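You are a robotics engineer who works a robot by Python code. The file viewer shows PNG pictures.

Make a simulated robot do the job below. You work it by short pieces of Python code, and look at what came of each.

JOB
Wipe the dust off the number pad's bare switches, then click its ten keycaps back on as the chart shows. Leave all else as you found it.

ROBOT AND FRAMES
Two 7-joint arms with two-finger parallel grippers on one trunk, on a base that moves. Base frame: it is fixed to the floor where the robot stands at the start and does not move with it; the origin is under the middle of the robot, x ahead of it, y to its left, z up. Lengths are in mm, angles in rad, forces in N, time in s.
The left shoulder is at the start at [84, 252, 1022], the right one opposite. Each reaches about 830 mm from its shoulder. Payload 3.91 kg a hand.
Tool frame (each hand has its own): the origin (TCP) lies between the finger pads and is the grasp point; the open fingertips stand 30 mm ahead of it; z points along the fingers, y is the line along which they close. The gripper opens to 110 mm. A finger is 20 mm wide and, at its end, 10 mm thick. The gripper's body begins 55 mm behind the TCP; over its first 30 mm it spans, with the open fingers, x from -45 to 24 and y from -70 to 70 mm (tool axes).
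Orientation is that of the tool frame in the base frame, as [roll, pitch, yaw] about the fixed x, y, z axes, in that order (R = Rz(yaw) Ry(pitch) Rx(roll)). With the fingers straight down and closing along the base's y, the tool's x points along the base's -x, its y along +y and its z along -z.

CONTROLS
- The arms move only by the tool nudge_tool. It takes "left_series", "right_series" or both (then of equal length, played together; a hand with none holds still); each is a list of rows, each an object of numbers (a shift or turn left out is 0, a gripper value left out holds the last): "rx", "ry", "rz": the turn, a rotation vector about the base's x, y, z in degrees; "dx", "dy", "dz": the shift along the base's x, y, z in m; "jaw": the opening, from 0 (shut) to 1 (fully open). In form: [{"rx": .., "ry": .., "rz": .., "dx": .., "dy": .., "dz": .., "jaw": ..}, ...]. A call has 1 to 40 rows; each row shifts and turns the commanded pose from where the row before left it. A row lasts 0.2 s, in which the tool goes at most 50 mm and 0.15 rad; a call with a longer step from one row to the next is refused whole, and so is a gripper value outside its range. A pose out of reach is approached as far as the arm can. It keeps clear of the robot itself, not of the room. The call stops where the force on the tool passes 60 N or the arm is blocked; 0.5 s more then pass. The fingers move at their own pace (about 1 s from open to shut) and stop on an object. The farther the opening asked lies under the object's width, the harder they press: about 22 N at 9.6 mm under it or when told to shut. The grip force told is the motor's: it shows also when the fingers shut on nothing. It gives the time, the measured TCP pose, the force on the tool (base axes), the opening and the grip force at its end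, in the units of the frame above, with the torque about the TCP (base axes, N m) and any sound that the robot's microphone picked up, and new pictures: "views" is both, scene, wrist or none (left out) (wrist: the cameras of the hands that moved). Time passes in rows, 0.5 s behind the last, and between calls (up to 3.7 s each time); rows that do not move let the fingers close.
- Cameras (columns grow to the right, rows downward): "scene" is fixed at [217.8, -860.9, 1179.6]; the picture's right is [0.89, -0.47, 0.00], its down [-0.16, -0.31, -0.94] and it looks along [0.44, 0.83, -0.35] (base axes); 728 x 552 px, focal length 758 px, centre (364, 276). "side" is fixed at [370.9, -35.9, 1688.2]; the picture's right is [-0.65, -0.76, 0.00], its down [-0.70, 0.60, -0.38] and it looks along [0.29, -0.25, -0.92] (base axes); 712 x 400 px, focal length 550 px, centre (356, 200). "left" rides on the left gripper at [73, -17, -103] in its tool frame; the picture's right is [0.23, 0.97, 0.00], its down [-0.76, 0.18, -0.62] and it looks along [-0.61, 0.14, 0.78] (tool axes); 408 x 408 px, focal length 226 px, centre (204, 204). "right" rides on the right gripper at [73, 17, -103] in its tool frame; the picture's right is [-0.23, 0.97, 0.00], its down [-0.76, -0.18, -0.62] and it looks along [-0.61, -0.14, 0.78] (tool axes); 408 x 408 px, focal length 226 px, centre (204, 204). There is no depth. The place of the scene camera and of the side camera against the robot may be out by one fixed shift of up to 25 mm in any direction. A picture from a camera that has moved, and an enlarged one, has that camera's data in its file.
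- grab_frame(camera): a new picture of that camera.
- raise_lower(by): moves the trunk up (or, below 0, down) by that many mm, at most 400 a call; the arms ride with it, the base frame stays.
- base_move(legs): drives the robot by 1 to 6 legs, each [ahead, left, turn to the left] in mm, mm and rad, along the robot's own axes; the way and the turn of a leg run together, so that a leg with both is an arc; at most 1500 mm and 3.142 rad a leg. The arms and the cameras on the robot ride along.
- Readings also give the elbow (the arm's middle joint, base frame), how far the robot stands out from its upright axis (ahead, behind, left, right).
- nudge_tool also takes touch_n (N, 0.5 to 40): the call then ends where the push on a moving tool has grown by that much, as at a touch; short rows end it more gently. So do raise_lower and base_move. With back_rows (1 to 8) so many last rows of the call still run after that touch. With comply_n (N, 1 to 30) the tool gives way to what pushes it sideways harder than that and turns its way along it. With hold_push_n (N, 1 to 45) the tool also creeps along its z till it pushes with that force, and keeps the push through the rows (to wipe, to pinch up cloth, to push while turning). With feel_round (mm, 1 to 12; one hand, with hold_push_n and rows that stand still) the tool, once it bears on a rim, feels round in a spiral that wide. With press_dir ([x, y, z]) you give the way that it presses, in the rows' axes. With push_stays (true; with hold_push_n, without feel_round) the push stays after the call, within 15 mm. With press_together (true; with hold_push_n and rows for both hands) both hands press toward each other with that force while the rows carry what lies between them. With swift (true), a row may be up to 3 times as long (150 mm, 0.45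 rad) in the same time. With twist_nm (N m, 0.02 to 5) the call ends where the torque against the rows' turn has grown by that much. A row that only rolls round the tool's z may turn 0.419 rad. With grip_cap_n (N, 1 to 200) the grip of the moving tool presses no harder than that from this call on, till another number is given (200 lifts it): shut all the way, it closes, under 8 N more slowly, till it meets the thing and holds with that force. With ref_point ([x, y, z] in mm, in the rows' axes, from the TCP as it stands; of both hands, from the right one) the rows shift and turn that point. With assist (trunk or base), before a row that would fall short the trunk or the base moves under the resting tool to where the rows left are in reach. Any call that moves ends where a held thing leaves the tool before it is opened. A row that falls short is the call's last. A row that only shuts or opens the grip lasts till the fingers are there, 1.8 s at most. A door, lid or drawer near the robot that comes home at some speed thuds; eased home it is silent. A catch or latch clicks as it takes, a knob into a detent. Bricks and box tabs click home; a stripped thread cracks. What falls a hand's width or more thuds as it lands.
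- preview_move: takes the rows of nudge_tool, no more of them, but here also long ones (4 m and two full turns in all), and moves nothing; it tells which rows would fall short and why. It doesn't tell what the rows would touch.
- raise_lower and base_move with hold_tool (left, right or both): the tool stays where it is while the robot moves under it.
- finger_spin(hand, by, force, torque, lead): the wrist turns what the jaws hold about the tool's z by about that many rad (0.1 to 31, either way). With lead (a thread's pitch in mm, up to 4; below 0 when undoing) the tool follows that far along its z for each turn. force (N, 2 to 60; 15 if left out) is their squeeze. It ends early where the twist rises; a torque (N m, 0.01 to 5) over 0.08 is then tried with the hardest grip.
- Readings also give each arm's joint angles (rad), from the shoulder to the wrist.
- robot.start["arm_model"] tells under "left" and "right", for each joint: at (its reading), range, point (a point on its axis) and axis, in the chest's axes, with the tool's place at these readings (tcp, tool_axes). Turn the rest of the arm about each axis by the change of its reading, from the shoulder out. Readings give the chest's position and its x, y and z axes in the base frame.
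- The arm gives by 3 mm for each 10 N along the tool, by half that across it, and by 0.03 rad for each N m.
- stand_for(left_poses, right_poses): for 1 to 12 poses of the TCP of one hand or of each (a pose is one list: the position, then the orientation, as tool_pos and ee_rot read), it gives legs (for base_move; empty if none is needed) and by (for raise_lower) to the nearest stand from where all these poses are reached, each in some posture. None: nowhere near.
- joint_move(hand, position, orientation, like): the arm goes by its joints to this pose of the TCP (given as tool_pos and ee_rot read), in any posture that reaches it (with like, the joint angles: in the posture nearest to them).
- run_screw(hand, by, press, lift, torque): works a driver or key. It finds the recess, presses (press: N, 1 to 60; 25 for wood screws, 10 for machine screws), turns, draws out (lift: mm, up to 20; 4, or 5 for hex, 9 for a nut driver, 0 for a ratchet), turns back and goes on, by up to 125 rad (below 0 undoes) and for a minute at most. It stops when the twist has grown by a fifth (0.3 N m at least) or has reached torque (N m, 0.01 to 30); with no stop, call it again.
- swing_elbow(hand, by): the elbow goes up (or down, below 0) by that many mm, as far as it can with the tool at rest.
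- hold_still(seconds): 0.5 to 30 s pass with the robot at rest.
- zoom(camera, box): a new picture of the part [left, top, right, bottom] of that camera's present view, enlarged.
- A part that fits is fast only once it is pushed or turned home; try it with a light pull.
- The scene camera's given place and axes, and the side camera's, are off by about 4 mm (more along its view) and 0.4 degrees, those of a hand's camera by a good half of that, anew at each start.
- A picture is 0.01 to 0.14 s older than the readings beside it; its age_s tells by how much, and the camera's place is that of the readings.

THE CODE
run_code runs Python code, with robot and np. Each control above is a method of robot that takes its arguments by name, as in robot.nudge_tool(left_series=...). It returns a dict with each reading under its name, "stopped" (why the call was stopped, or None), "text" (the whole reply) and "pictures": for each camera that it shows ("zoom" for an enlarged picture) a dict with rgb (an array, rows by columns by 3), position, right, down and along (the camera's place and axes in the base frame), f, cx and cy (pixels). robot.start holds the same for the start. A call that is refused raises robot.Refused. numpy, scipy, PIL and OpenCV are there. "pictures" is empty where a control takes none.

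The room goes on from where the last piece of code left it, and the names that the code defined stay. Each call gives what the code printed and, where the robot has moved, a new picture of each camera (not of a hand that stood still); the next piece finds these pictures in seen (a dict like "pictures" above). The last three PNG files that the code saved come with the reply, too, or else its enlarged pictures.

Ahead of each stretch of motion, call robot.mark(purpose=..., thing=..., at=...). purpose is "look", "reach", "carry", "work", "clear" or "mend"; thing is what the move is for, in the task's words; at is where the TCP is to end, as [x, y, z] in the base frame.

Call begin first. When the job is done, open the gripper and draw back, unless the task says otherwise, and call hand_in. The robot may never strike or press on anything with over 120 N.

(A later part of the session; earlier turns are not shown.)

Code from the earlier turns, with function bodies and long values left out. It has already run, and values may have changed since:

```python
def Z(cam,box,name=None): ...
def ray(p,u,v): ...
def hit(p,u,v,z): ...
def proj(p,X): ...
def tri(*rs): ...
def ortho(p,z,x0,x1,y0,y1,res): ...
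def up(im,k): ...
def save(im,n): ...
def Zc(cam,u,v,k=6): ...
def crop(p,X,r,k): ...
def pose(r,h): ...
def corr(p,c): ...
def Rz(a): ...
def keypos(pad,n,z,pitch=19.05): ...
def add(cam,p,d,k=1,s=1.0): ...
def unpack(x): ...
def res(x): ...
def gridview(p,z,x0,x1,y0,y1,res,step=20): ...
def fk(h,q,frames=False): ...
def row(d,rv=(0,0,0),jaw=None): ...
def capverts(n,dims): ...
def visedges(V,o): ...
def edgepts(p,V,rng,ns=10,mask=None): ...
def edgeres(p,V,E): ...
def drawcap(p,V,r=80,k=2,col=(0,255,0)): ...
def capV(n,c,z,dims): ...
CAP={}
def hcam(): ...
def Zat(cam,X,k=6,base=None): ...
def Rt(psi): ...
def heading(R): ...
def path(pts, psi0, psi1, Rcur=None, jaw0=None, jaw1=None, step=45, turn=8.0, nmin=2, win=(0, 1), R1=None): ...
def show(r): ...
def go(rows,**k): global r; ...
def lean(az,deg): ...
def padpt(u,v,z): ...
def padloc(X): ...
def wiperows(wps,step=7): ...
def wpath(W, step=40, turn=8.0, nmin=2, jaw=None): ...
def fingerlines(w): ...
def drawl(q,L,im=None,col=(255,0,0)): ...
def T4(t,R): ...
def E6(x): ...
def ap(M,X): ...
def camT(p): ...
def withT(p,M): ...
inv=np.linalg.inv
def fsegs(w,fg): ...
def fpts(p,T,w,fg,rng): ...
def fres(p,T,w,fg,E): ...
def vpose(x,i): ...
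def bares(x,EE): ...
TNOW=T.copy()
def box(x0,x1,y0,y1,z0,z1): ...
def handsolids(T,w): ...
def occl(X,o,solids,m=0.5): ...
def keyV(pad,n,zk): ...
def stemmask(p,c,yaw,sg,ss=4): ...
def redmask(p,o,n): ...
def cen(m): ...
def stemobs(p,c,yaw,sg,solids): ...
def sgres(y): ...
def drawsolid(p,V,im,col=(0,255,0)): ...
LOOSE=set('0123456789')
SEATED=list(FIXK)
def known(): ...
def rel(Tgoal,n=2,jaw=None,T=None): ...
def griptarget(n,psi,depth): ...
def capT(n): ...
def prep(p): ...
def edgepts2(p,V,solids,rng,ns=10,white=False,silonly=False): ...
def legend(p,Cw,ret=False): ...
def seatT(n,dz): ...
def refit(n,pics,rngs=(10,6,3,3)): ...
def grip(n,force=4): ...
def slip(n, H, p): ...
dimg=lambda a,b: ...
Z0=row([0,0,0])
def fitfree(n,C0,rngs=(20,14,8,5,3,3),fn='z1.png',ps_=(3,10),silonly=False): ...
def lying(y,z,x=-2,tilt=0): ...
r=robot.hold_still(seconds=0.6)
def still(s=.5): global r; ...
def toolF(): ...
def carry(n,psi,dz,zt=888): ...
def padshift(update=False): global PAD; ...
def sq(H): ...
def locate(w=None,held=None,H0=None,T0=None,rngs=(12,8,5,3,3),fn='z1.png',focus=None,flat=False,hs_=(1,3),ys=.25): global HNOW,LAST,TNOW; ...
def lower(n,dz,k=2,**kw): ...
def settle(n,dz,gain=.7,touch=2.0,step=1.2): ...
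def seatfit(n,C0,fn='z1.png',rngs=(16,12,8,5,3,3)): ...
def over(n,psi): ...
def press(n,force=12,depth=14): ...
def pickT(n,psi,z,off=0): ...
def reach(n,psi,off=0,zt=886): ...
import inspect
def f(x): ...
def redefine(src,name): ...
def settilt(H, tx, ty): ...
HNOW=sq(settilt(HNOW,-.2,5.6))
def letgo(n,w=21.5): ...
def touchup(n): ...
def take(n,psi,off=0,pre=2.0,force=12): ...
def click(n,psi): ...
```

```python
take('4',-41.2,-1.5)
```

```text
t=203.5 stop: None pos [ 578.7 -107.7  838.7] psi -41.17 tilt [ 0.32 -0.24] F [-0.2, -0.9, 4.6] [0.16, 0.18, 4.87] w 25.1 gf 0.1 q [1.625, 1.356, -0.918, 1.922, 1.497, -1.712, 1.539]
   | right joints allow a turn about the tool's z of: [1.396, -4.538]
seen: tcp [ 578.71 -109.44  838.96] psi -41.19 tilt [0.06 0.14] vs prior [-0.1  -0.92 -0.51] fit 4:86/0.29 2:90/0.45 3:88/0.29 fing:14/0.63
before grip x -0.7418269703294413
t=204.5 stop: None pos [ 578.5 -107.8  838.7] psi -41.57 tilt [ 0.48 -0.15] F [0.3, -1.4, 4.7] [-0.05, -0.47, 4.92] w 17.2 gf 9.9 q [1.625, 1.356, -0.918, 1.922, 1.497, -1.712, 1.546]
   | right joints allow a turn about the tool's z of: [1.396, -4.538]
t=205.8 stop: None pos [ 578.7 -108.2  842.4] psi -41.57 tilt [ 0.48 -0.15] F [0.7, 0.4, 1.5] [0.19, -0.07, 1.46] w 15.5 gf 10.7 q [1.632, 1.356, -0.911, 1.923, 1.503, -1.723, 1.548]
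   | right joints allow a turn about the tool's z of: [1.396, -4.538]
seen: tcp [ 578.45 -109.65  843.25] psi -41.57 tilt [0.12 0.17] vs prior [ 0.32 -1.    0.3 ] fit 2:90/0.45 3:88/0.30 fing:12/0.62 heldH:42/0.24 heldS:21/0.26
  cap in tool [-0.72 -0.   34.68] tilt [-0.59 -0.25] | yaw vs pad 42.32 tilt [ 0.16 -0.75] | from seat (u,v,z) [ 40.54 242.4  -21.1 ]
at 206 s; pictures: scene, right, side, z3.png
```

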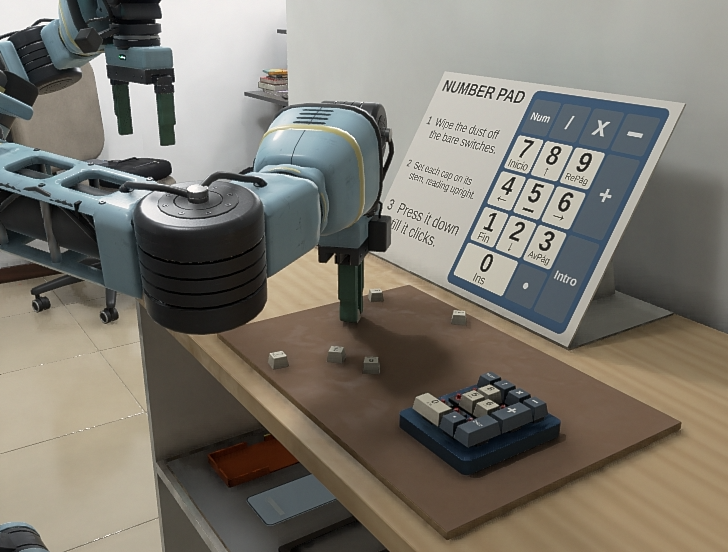

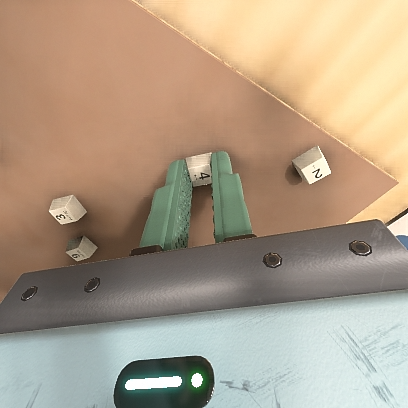

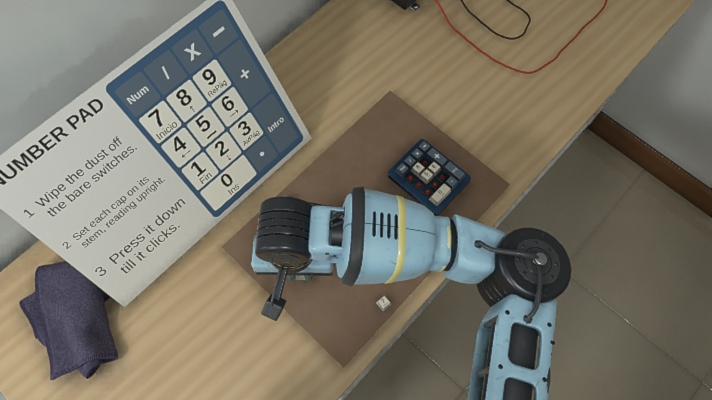

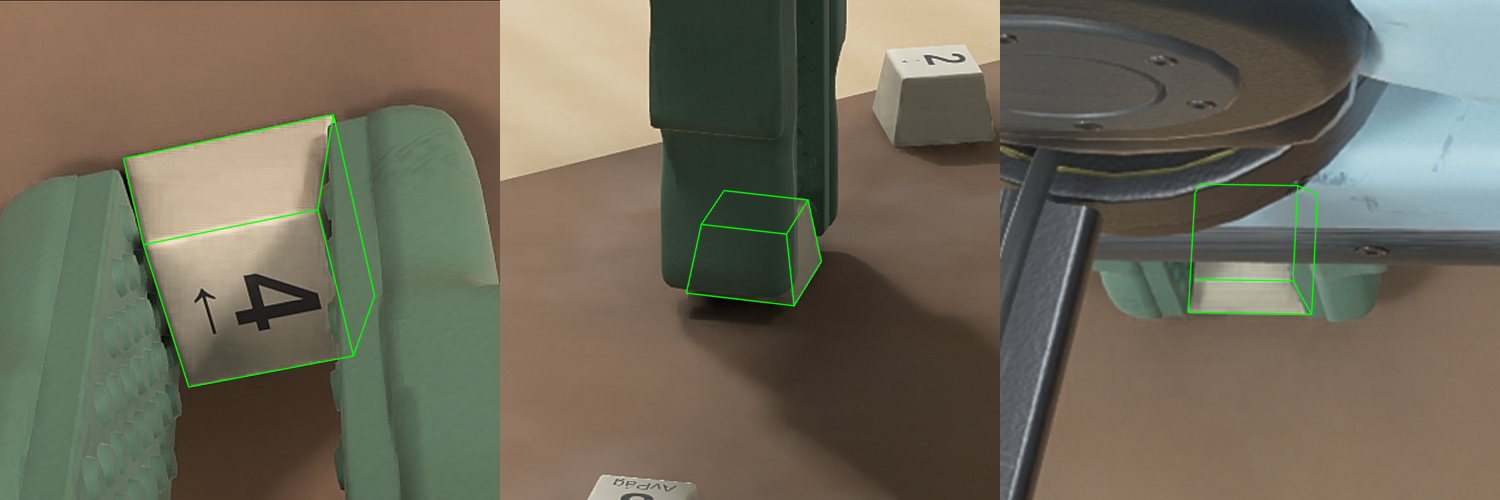

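```python
def regrip_prep(n,psi,off=0,pre=1.7):
    Cw=TNOW@HNOW;CAP[n]=np.array([Cw[0,3],Cw[1,3],np.arctan2(Cw[1,0],Cw[0,0])]);LOOSE.add(n)
    robot.mark(purpose='mend',thing='keycap '+n,at=[Cw[0,3],Cw[1,3],839.0])
    go([row([0,0,0],jaw=0),row([0,0,0],jaw=23/110),Z0],grip_cap_n=4)
    locate(23,focus=('c',n),fn='z2.png')
regrip_prep('4',-41.2)
```

```text
t=206.7 stop: None pos [ 578.2 -108.   840.9] psi -41.57 tilt [ 0.48 -0.15] F [0.2, -0.2, 0.2] [0.21, -0.39, 0.82] w 22.9 gf 0.0 q [1.628, 1.356, -0.913, 1.923, 1.501, -1.721, 1.548]
   | right joints allow a turn about the tool's z of: [1.396, -4.538]
seen: tcp [ 578.36 -109.53  842.18] psi -41.55 tilt [0.12 0.2 ] vs prior [-0.05 -0.65 -0.31] fit 4:90/0.30 2:90/0.31 3:88/0.30 fing:17/0.62
at 207 s; pictures: scene, right, side, z2.png
```

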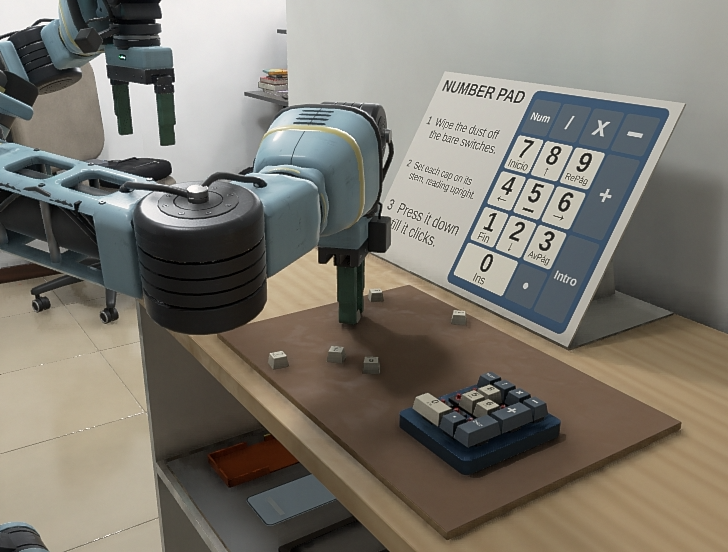

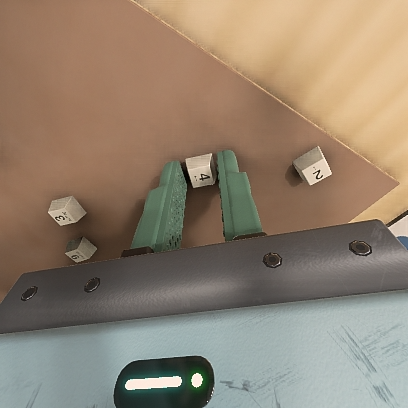

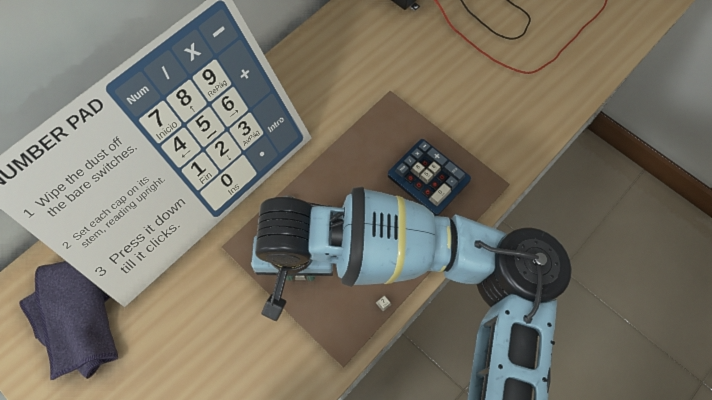

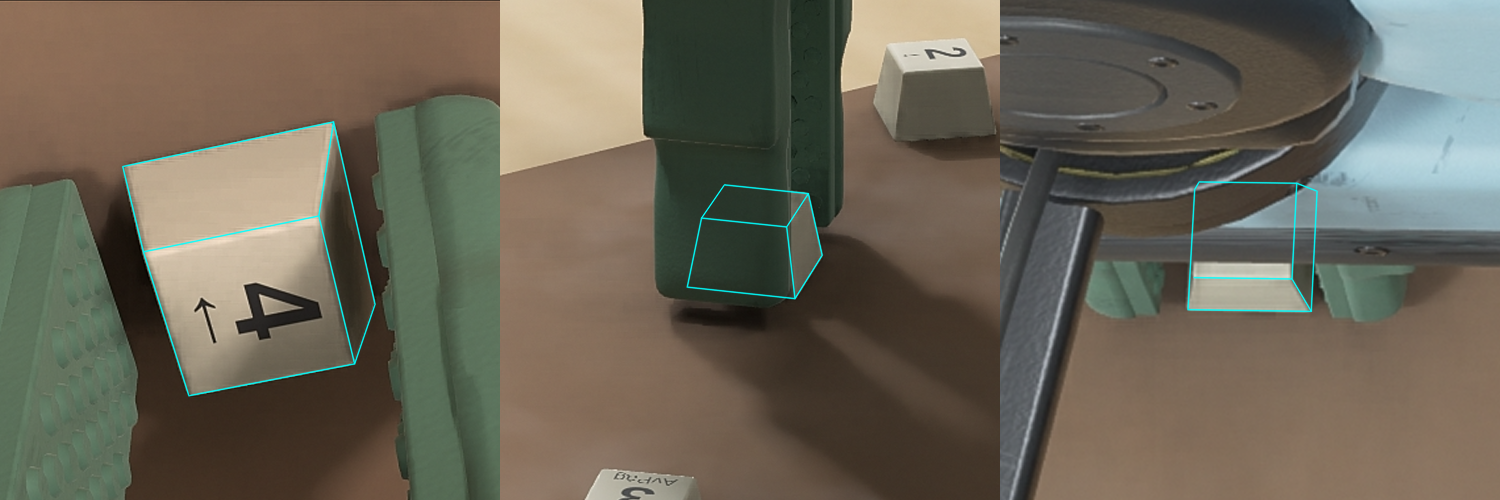

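```python
def pinch(n,psi,off=0,pre=1.7,force=12,w=25,k=3,side=0):
    G,a=pickT(n,psi,838.85-pre,off);G[:3,3]+=G[:3,1]*side;e=inv(TNOW)@G;assert abs(e[1,3])<4 and abs(e[0,3])<5
    go(rel(G,k)+[Z0]*3);locate(w,focus=('c',n),fn=None)
    if r['right_mean force'][2]<1.5:
        go([row([0,0,-1.2])]+[Z0]*3);locate(w,focus=('c',n),fn=None)
    H0=inv(TNOW)@capT(n);print('before grip',H0[:3,3],'tilt',np.degrees(H0[:2,2]),'yaw',np.degrees(np.arctan2(H0[1,0],H0[0,0])));H0=sq(H0);H0[1,3]=0;H0[2,3]=29.7
    go([row([0,0,0],jaw=0),Z0,Z0],grip_cap_n=force);LOOSE.discard(n)
    locate(held=n,H0=H0,hs_=(1.0,6),rngs=(24,16,12,8,5,3,3),fn='z3.png')
def lift(n):
    robot.mark(purpose='carry',thing='keycap '+n,at=(TNOW[:3,3]+[0,0,3]).tolist())
    go([row([0,0,2.0]),row([0,0,2.5])]+[Z0]*3)
    locate(held=n,H0=sq(HNOW),hs_=(1.0,6),rngs=(24,16,12,8,5,3,3),fn='z3.png')
pinch('4',-41.2,-1.5,w=23,k=2)
```

```text
t=207.8 stop: None pos [ 579.2 -108.1  837.2] psi -41.63 tilt [ 0.24 -0.42] F [-0.3, -0.3, 2.8] [0.08, -0.33, 3.39] w 22.9 gf 0.1 q [1.623, 1.353, -0.916, 1.923, 1.494, -1.719, 1.55]
   | right joints allow a turn about the tool's z of: [1.396, -4.538]
seen: tcp [ 578.51 -109.34  839.03] psi -41.60 tilt [-0.03 -0.1 ] vs prior [-0.04 -0.79  0.54] fit 4:85/0.30 2:90/0.44 3:89/0.29 fing:18/0.99
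before grip [-0.84 -0.09 30.43] tilt [-0.05 -0.09] yaw 89.9888860120504
t=209.0 stop: None pos [ 578.9 -108.4  837.3] psi -41.69 tilt [ 0.06 -0.71] F [0.4, 0.3, 2.5] [0.04, 0.02, 2.98] w 17.3 gf 10.4 q [1.625, 1.351, -0.916, 1.923, 1.491, -1.724, 1.552]
   | right joints allow a turn about the tool's z of: [1.396, -4.538]
seen: tcp [ 578.21 -109.64  839.11] psi -41.63 tilt [-0.15 -0.39] vs prior [-0.26 -0.74  0.28] fit 2:90/0.44 3:90/0.31 fing:16/0.81 heldH:50/0.26 heldS:24/0.25 leg:2/0.15
  cap in tool [-0.96 -0.01 30.32] tilt [-0.15 -3.31] | yaw vs pad 42.34 tilt [-1.94 -2.18] | from seat (u,v,z) [ 40.27 241.95 -20.88]
at 209 s; pictures: scene, right, side, z3.png
```

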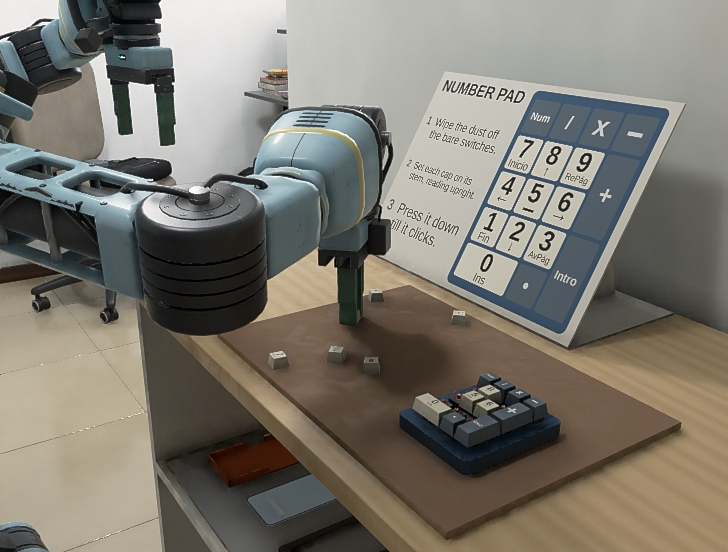

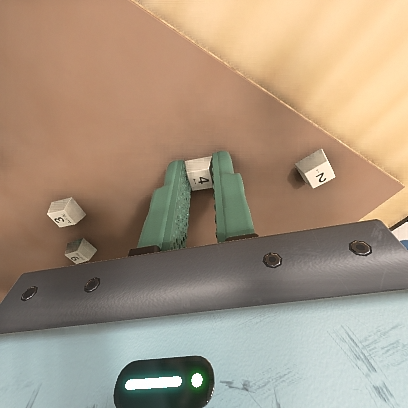

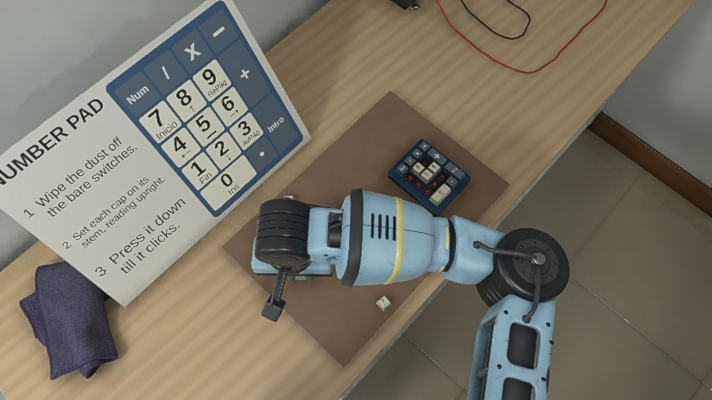

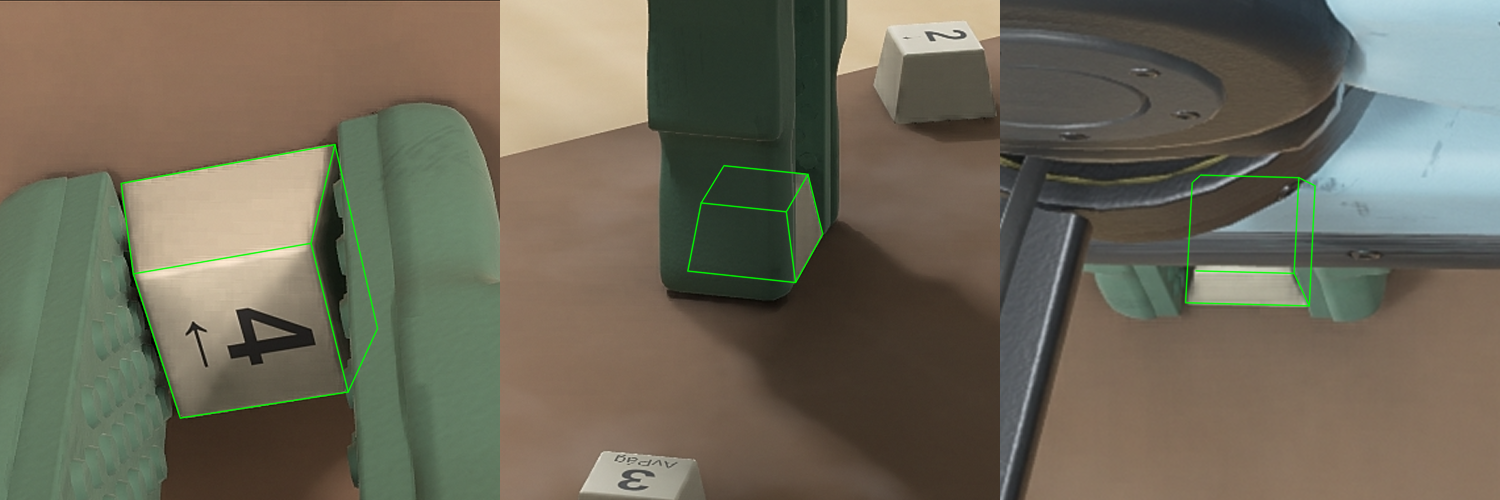

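```python
still(1.0)
locate(held='4',H0=sq(HNOW),hs_=(1.0,6),rngs=(16,12,8,5,3,3),fn='z3.png')
```

```text
t=210.0 stop: None pos [ 578.9 -108.4  837.3] psi -41.69 tilt [ 0.06 -0.71] F [-0.7, -0.6, 2.8] [-0.14, -0.01, 2.67] w 17.3 gf 10.2 q [1.625, 1.351, -0.916, 1.923, 1.491, -1.724, 1.552]
seen: tcp [ 578.21 -109.64  839.12] psi -41.63 tilt [-0.15 -0.39] vs prior [-0.27 -0.74  0.29] fit 2:90/0.43 3:89/0.30 fing:16/0.81 heldH:50/0.25 heldS:24/0.24 leg:2/0.17
  cap in tool [-0.97 -0.01 30.34] tilt [-0.17 -3.34] | yaw vs pad 42.34 tilt [-1.94 -2.22] | from seat (u,v,z) [ 40.26 241.95 -20.89]
at 210 s; pictures: scene, side, z3.png
```

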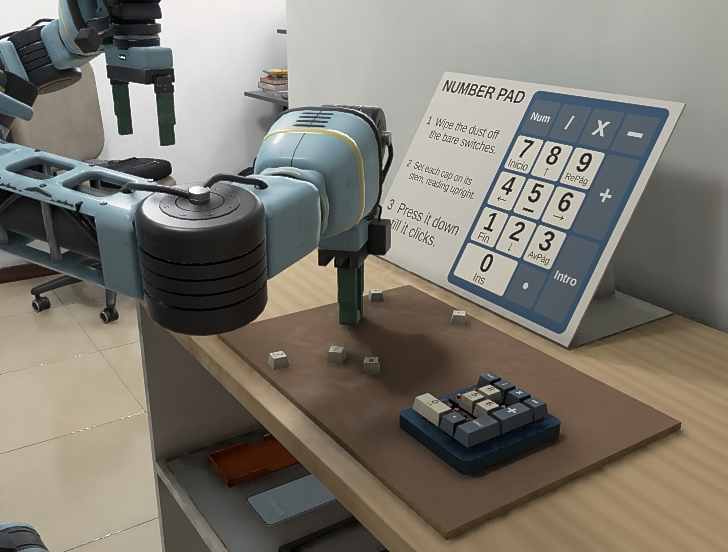

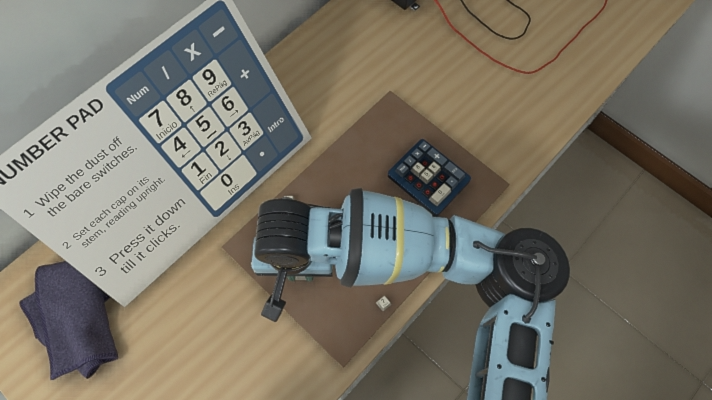

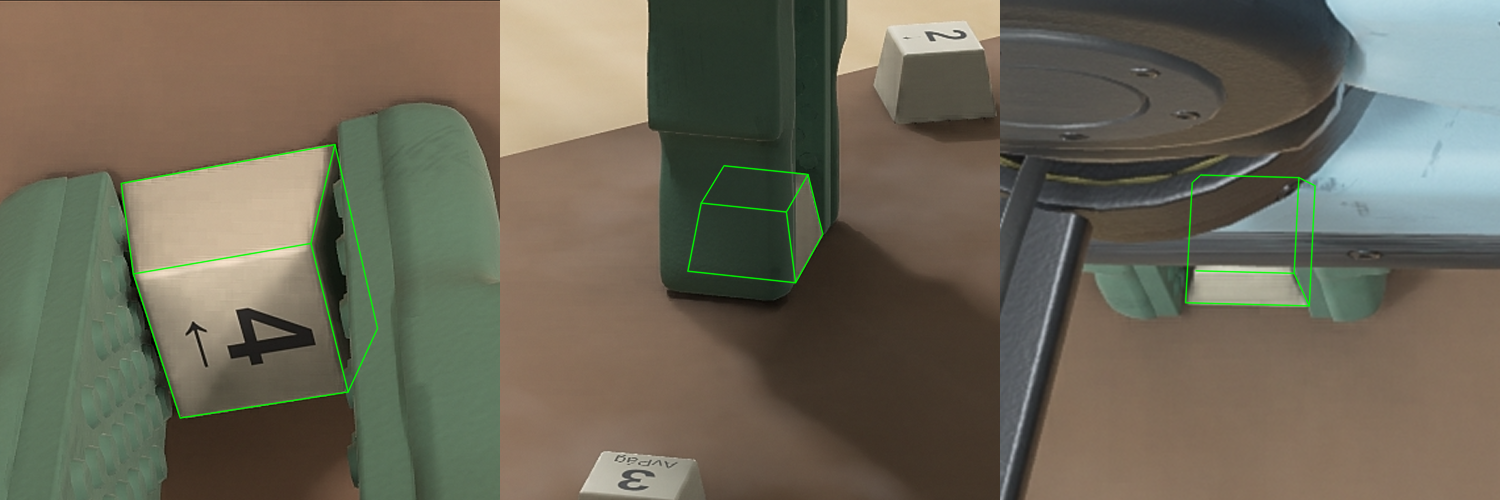

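```python
lift('4')
```

```text
t=211.1 stop: None pos [ 579.7 -107.9  842.3] psi -41.69 tilt [ 0.13 -0.63] F [-0.4, 0.8, 0.5] [0.17, 0.18, 0.05] w 17.2 gf 10.6 q [1.674, 1.356, -0.965, 1.923, 1.501, -1.717, 1.553]
   | right joints allow a turn about the tool's z of: [1.396, -4.538]
seen: tcp [ 578.59 -108.84  841.97] psi -41.62 tilt [-0.09 -0.32] vs prior [-0.44  0.11 -0.79] fit 2:90/0.44 3:89/0.30 fing:12/0.51 heldH:47/0.49 heldS:24/0.25 leg:2/0.11
  cap in tool [-0.94 -0.   30.85] tilt [-0.19 -5.22] | yaw vs pad 42.33 tilt [-3.23 -3.71] | from seat (u,v,z) [ 40.75 242.76 -18.56]
at 211 s; pictures: scene, right, side, z3.png
```

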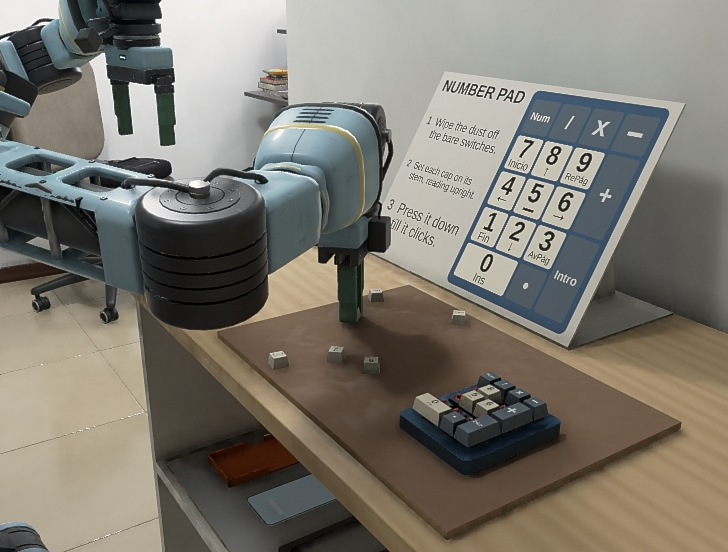

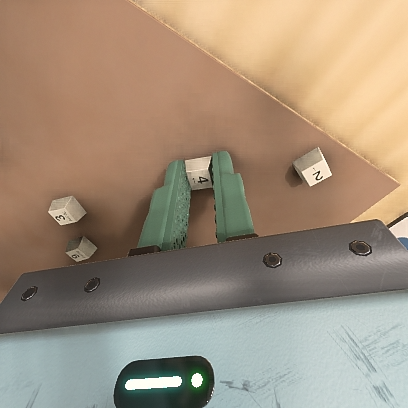

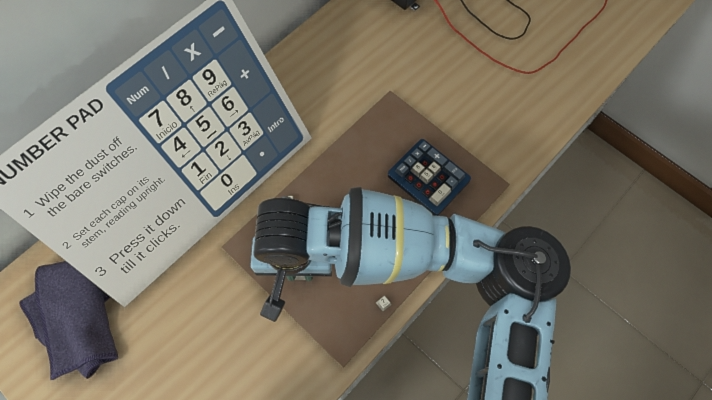

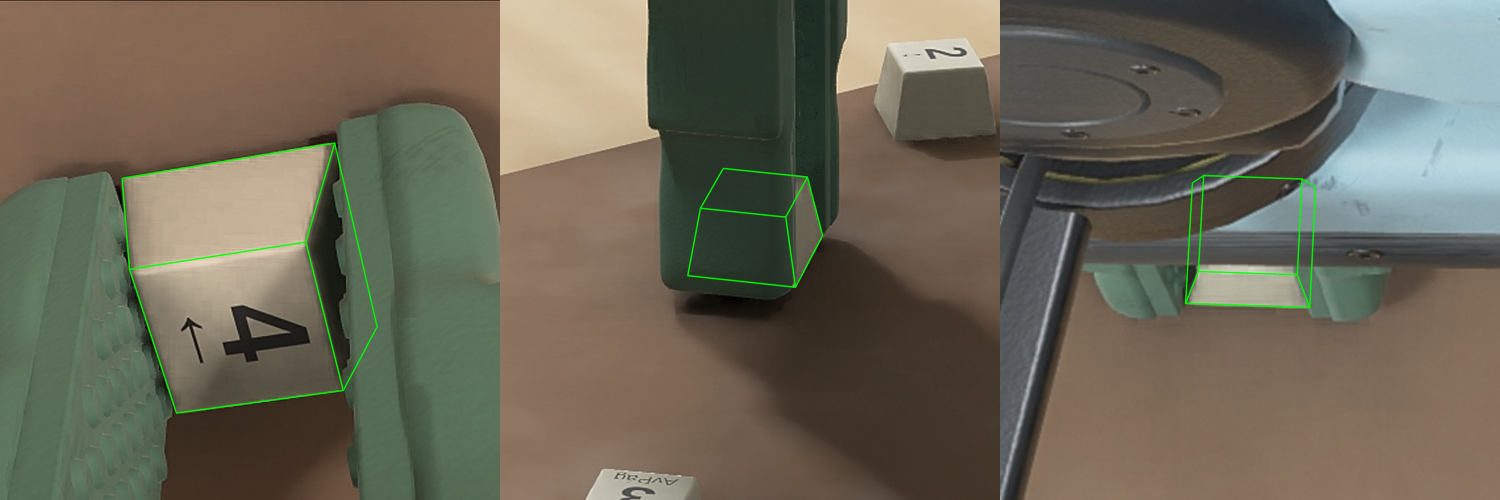

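```python
Hs=HNOW.copy();still(1.5)
locate(held='4',H0=sq(HNOW),hs_=(1.0,6),rngs=(16,12,8,5,3,3),fn='z3.png')
```

```text
t=212.6 stop: None pos [ 579.6 -107.9  842.4] psi -41.69 tilt [ 0.13 -0.63] F [-0.5, -0.5, -0.6] [-0.03, -0.17, -0.23] w 17.2 gf 10.8 q [1.672, 1.356, -0.965, 1.923, 1.501, -1.719, 1.553]
seen: tcp [ 578.53 -108.93  842.02] psi -41.63 tilt [-0.1  -0.32] vs prior [-0.45  0.03 -0.84] fit 2:90/0.42 3:88/0.29 fing:13/0.63 heldH:47/0.27 heldS:24/0.13 leg:2/0.11
  cap in tool [-0.94 -0.   30.85] tilt [-0.19 -5.22] | yaw vs pad 42.32 tilt [-3.23 -3.71] | from seat (u,v,z) [ 40.67 242.67 -18.5 ]
at 213 s; pictures: scene, side, z3.png
```

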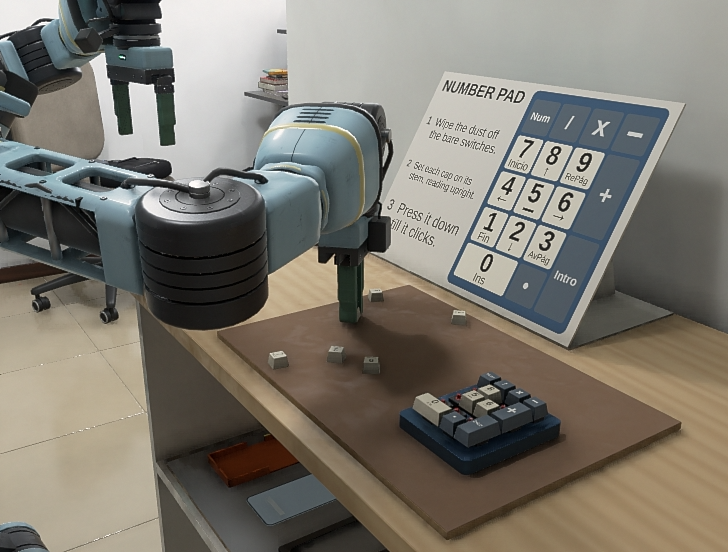

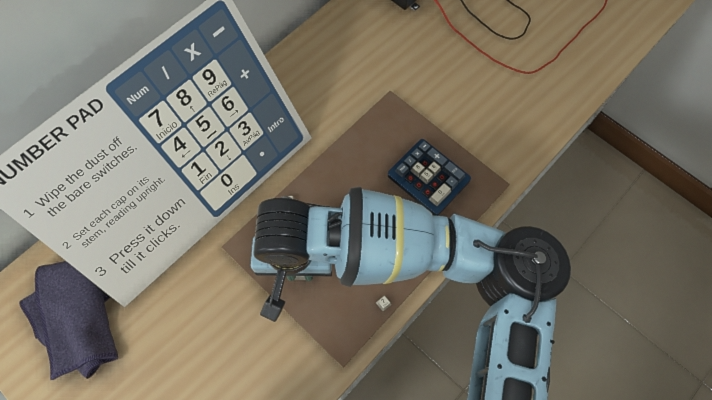

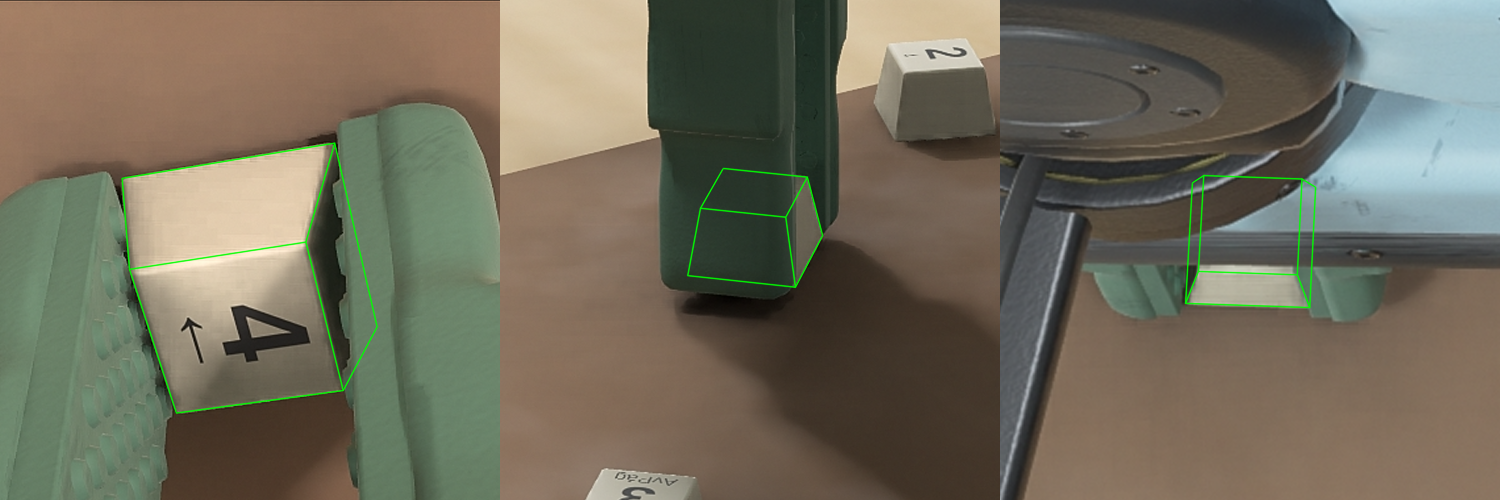

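```python
carry('4',-84,16)
```

```text
10 every row is in reach
t=215.5 stop: None pos [ 569.  -353.4  875.2] psi -83.74 tilt [-5.42 -1.28] F [0.0, -0.2, 0.4] [0.18, 0.0, -0.3] w 17.2 gf 10.6 q [1.595, 1.634, -0.902, 1.414, 1.576, -1.759, 1.548]
   | right joints allow a turn about the tool's z of: [1.396, -4.538]
seen: tcp [ 568.   -353.2   875.94] psi -83.76 tilt [-5.47 -0.92] vs prior [ 0.28  0.64 -0.6 ] fit N:88/0.16 6:24/0.08 /:78/0.15 0:47/0.45 X:56/0.60 I:26/0.30 fing:19/0.62 heldH:42/0.87 heldS:31/0.33 leg:2/0.29
  cap in tool [-1.31 -0.02 31.93] tilt [-1.76 -6.32] | yaw vs pad 0.19 tilt [-0.62 -1.52] | from seat (u,v,z) [ 0.63  0.26 14.5 ]
at 216 s; pictures: scene, right, side, z1.png
```

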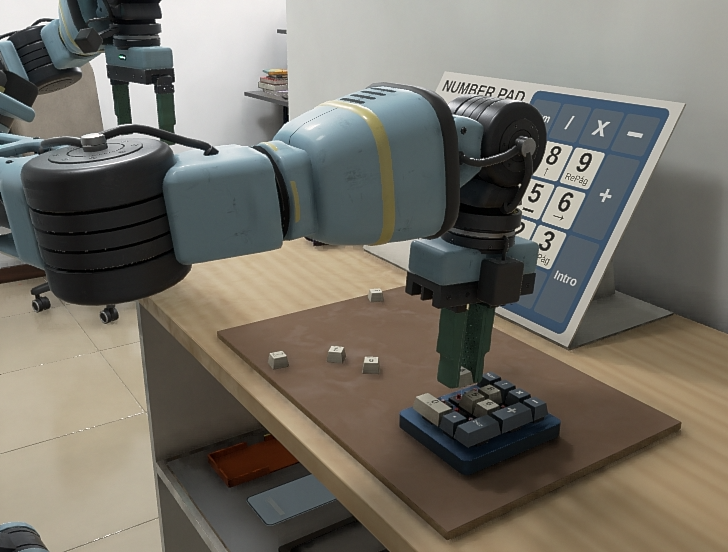

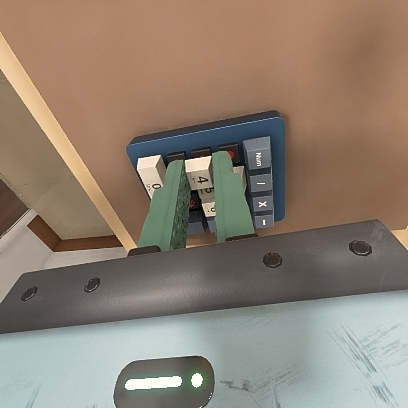

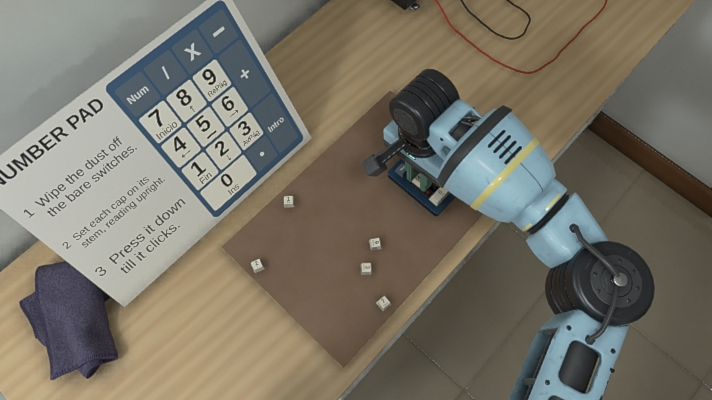

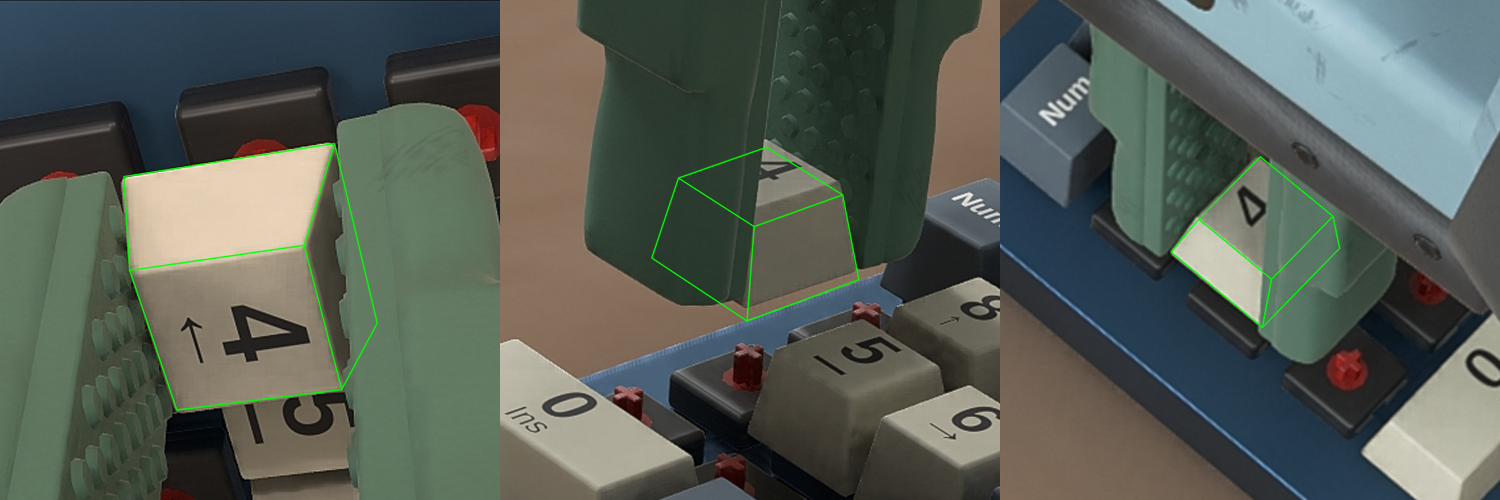

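```python
locate(held='4',H0=sq(Hs),hs_=(.1,.5),rngs=(8,5,3,3))
```

```text
seen: tcp [ 568.   -353.17  875.99] psi -83.76 tilt [-5.47 -0.91] vs prior [ 0.28  0.67 -0.55] fit N:88/0.23 6:24/0.15 /:79/0.16 0:45/0.45 X:54/0.59 I:25/0.30 fing:18/0.77 heldH:46/0.26 heldS:39/0.28 leg:2/0.03
  cap in tool [-0.91 -0.02 30.9 ] tilt [-0.37 -5.33] | yaw vs pad 0.15 tilt [ 0.21 -0.03] | from seat (u,v,z) [ 0.74  0.71 15.57]
at 216 s; pictures: z1.png
```

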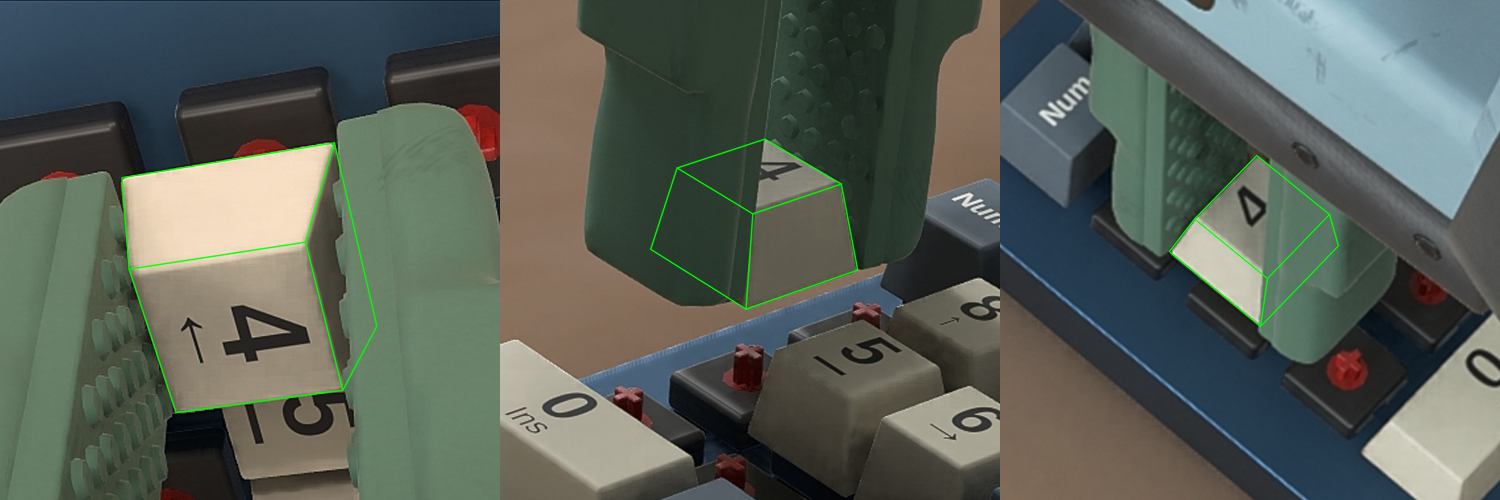

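```python
redefine(inspect.getsource(carry).replace("hs_=(.7,3)","hs_=(.12,.6)"),'carry')
redefine(inspect.getsource(settle).replace("H0=sq(HNOW))","H0=sq(HNOW),hs_=(.12,.6))"),'settle')
settle('4',5.7,gain=.75,touch=2.0,step=3.5)
```

```text
t=216.9 stop: None pos [ 567.5 -353.2  865.3] psi -83.74 tilt [-5.42 -1.28] F [0.8, -0.6, -0.7] [0.14, -0.4, -0.19] w 17.2 gf 10.4 q [1.58, 1.641, -0.922, 1.421, 1.587, -1.724, 1.55]
   | right joints allow a turn about the tool's z of: [1.396, -4.538]
seen: tcp [ 567.28 -352.81  866.47] psi -83.76 tilt [-5.45 -0.9 ] vs prior [ 0.28  0.87 -0.1 ] fit 5:27/0.29 N:87/0.28 6:22/0.26 /:76/0.29 0:45/0.43 X:44/0.73 fing:12/0.25 heldH:46/0.25 heldS:28/0.27 leg:2/0.08
  cap in tool [-0.9  -0.01 30.89] tilt [-0.44 -5.4 ] | yaw vs pad 0.18 tilt [ 0.13 -0.12] | from seat (u,v,z) [0.07 1.16 6.05]
at 217 s; pictures: scene, right, side, z1.png
```

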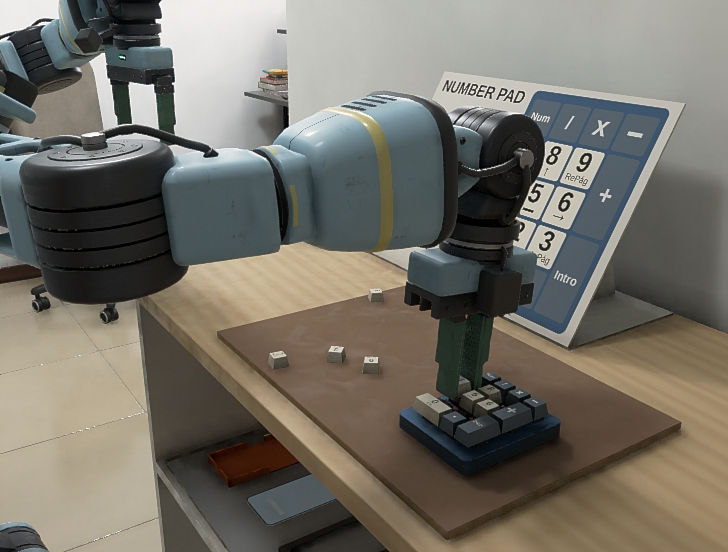

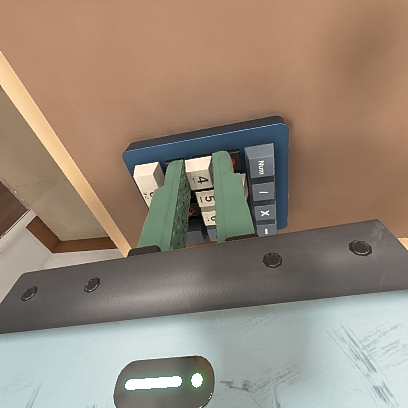

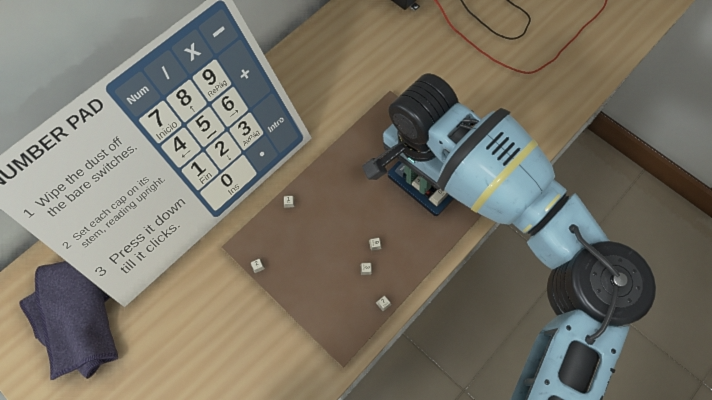

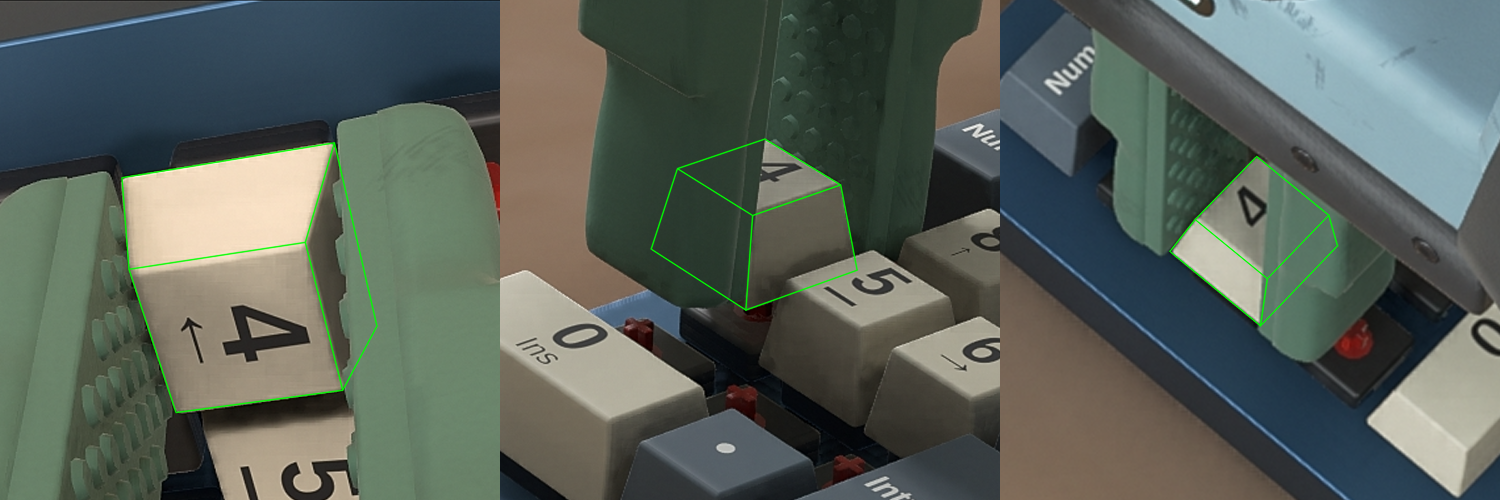

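```python
settle('4',5.3,gain=.6,touch=2.0)
```

```text
t=217.9 stop: None pos [ 567.9 -352.8  864.1] psi -83.74 tilt [-5.42 -1.28] F [0.3, -0.2, -0.2] [0.25, 0.22, 0.0] w 17.2 gf 9.7 q [1.578, 1.644, -0.923, 1.421, 1.59, -1.721, 1.548]
   | right joints allow a turn about the tool's z of: [1.396, -4.538]
seen: tcp [ 566.83 -353.64  865.6 ] psi -83.79 tilt [-5.46 -0.9 ] vs prior [ 0.05  0.15 -0.35] fit 5:26/0.30 N:88/0.28 6:22/0.30 /:77/0.29 0:48/0.45 X:46/0.75 fing:12/0.19 heldH:46/0.25 heldS:25/0.26 leg:2/0.11
  cap in tool [-0.9  -0.01 30.91] tilt [-0.49 -5.43] | yaw vs pad 0.14 tilt [ 0.11 -0.17] | from seat (u,v,z) [-0.47  0.38  5.16]
at 218 s; pictures: scene, side, z1.png
```

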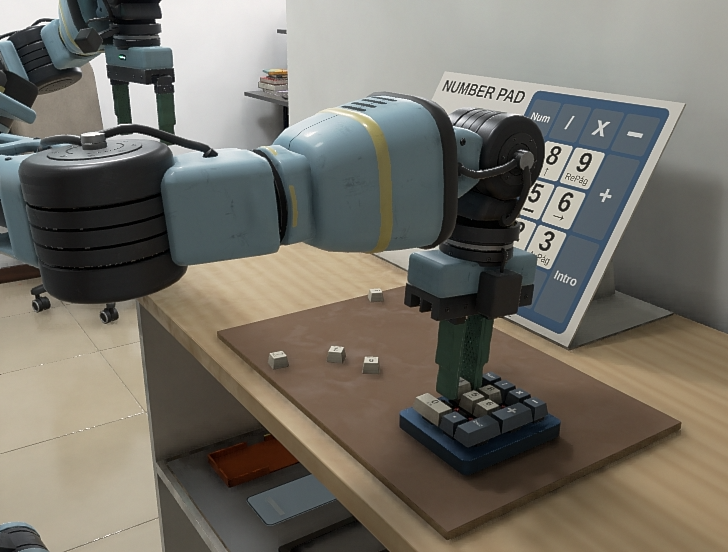

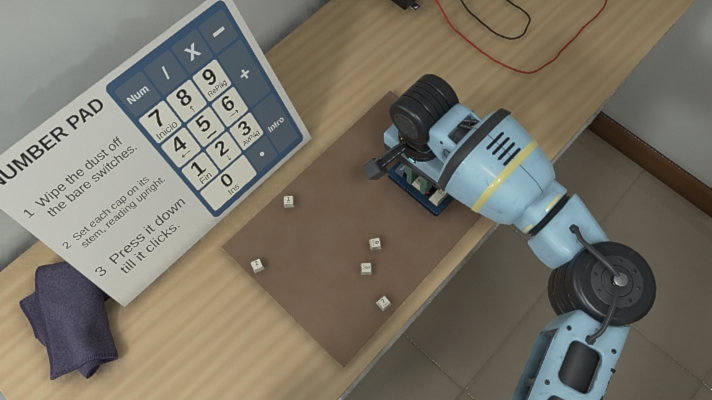

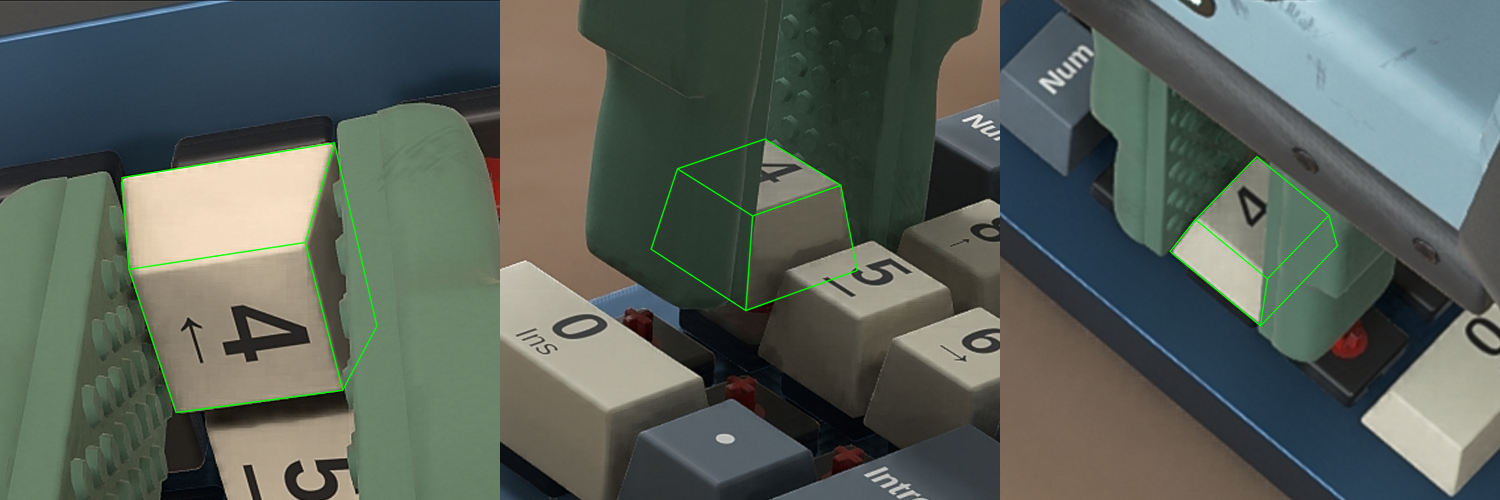

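```python
Cw=letgo('4')
```

```text
t=218.9 stop: None pos [ 567.7 -353.2  864.1] psi -83.69 tilt [-5.07 -0.79] F [-0.3, 0.8, -0.1] [-0.25, 0.03, 0.39] w 21.4 gf 0.0 q [1.576, 1.648, -0.925, 1.419, 1.599, -1.714, 1.545]
   | right joints allow a turn about the tool's z of: [1.396, -4.538]
seen: tcp [ 566.63 -354.07  865.7 ] psi -83.75 tilt [-5.22 -0.42] vs prior [-0.49  0.09  0.23] fit 5:39/0.31 N:88/0.16 6:28/0.16 /:60/0.29 0:41/0.44 X:30/0.98 fing:21/0.26
  cap 4 fit 0.14 [59, 25, 0] [0] yaw vs pad -0.00 tilt [-0.03 -0.4 ] from seat [ 0.11 -0.23  1.26]
at 219 s; pictures: scene, right, side, z1.png
```

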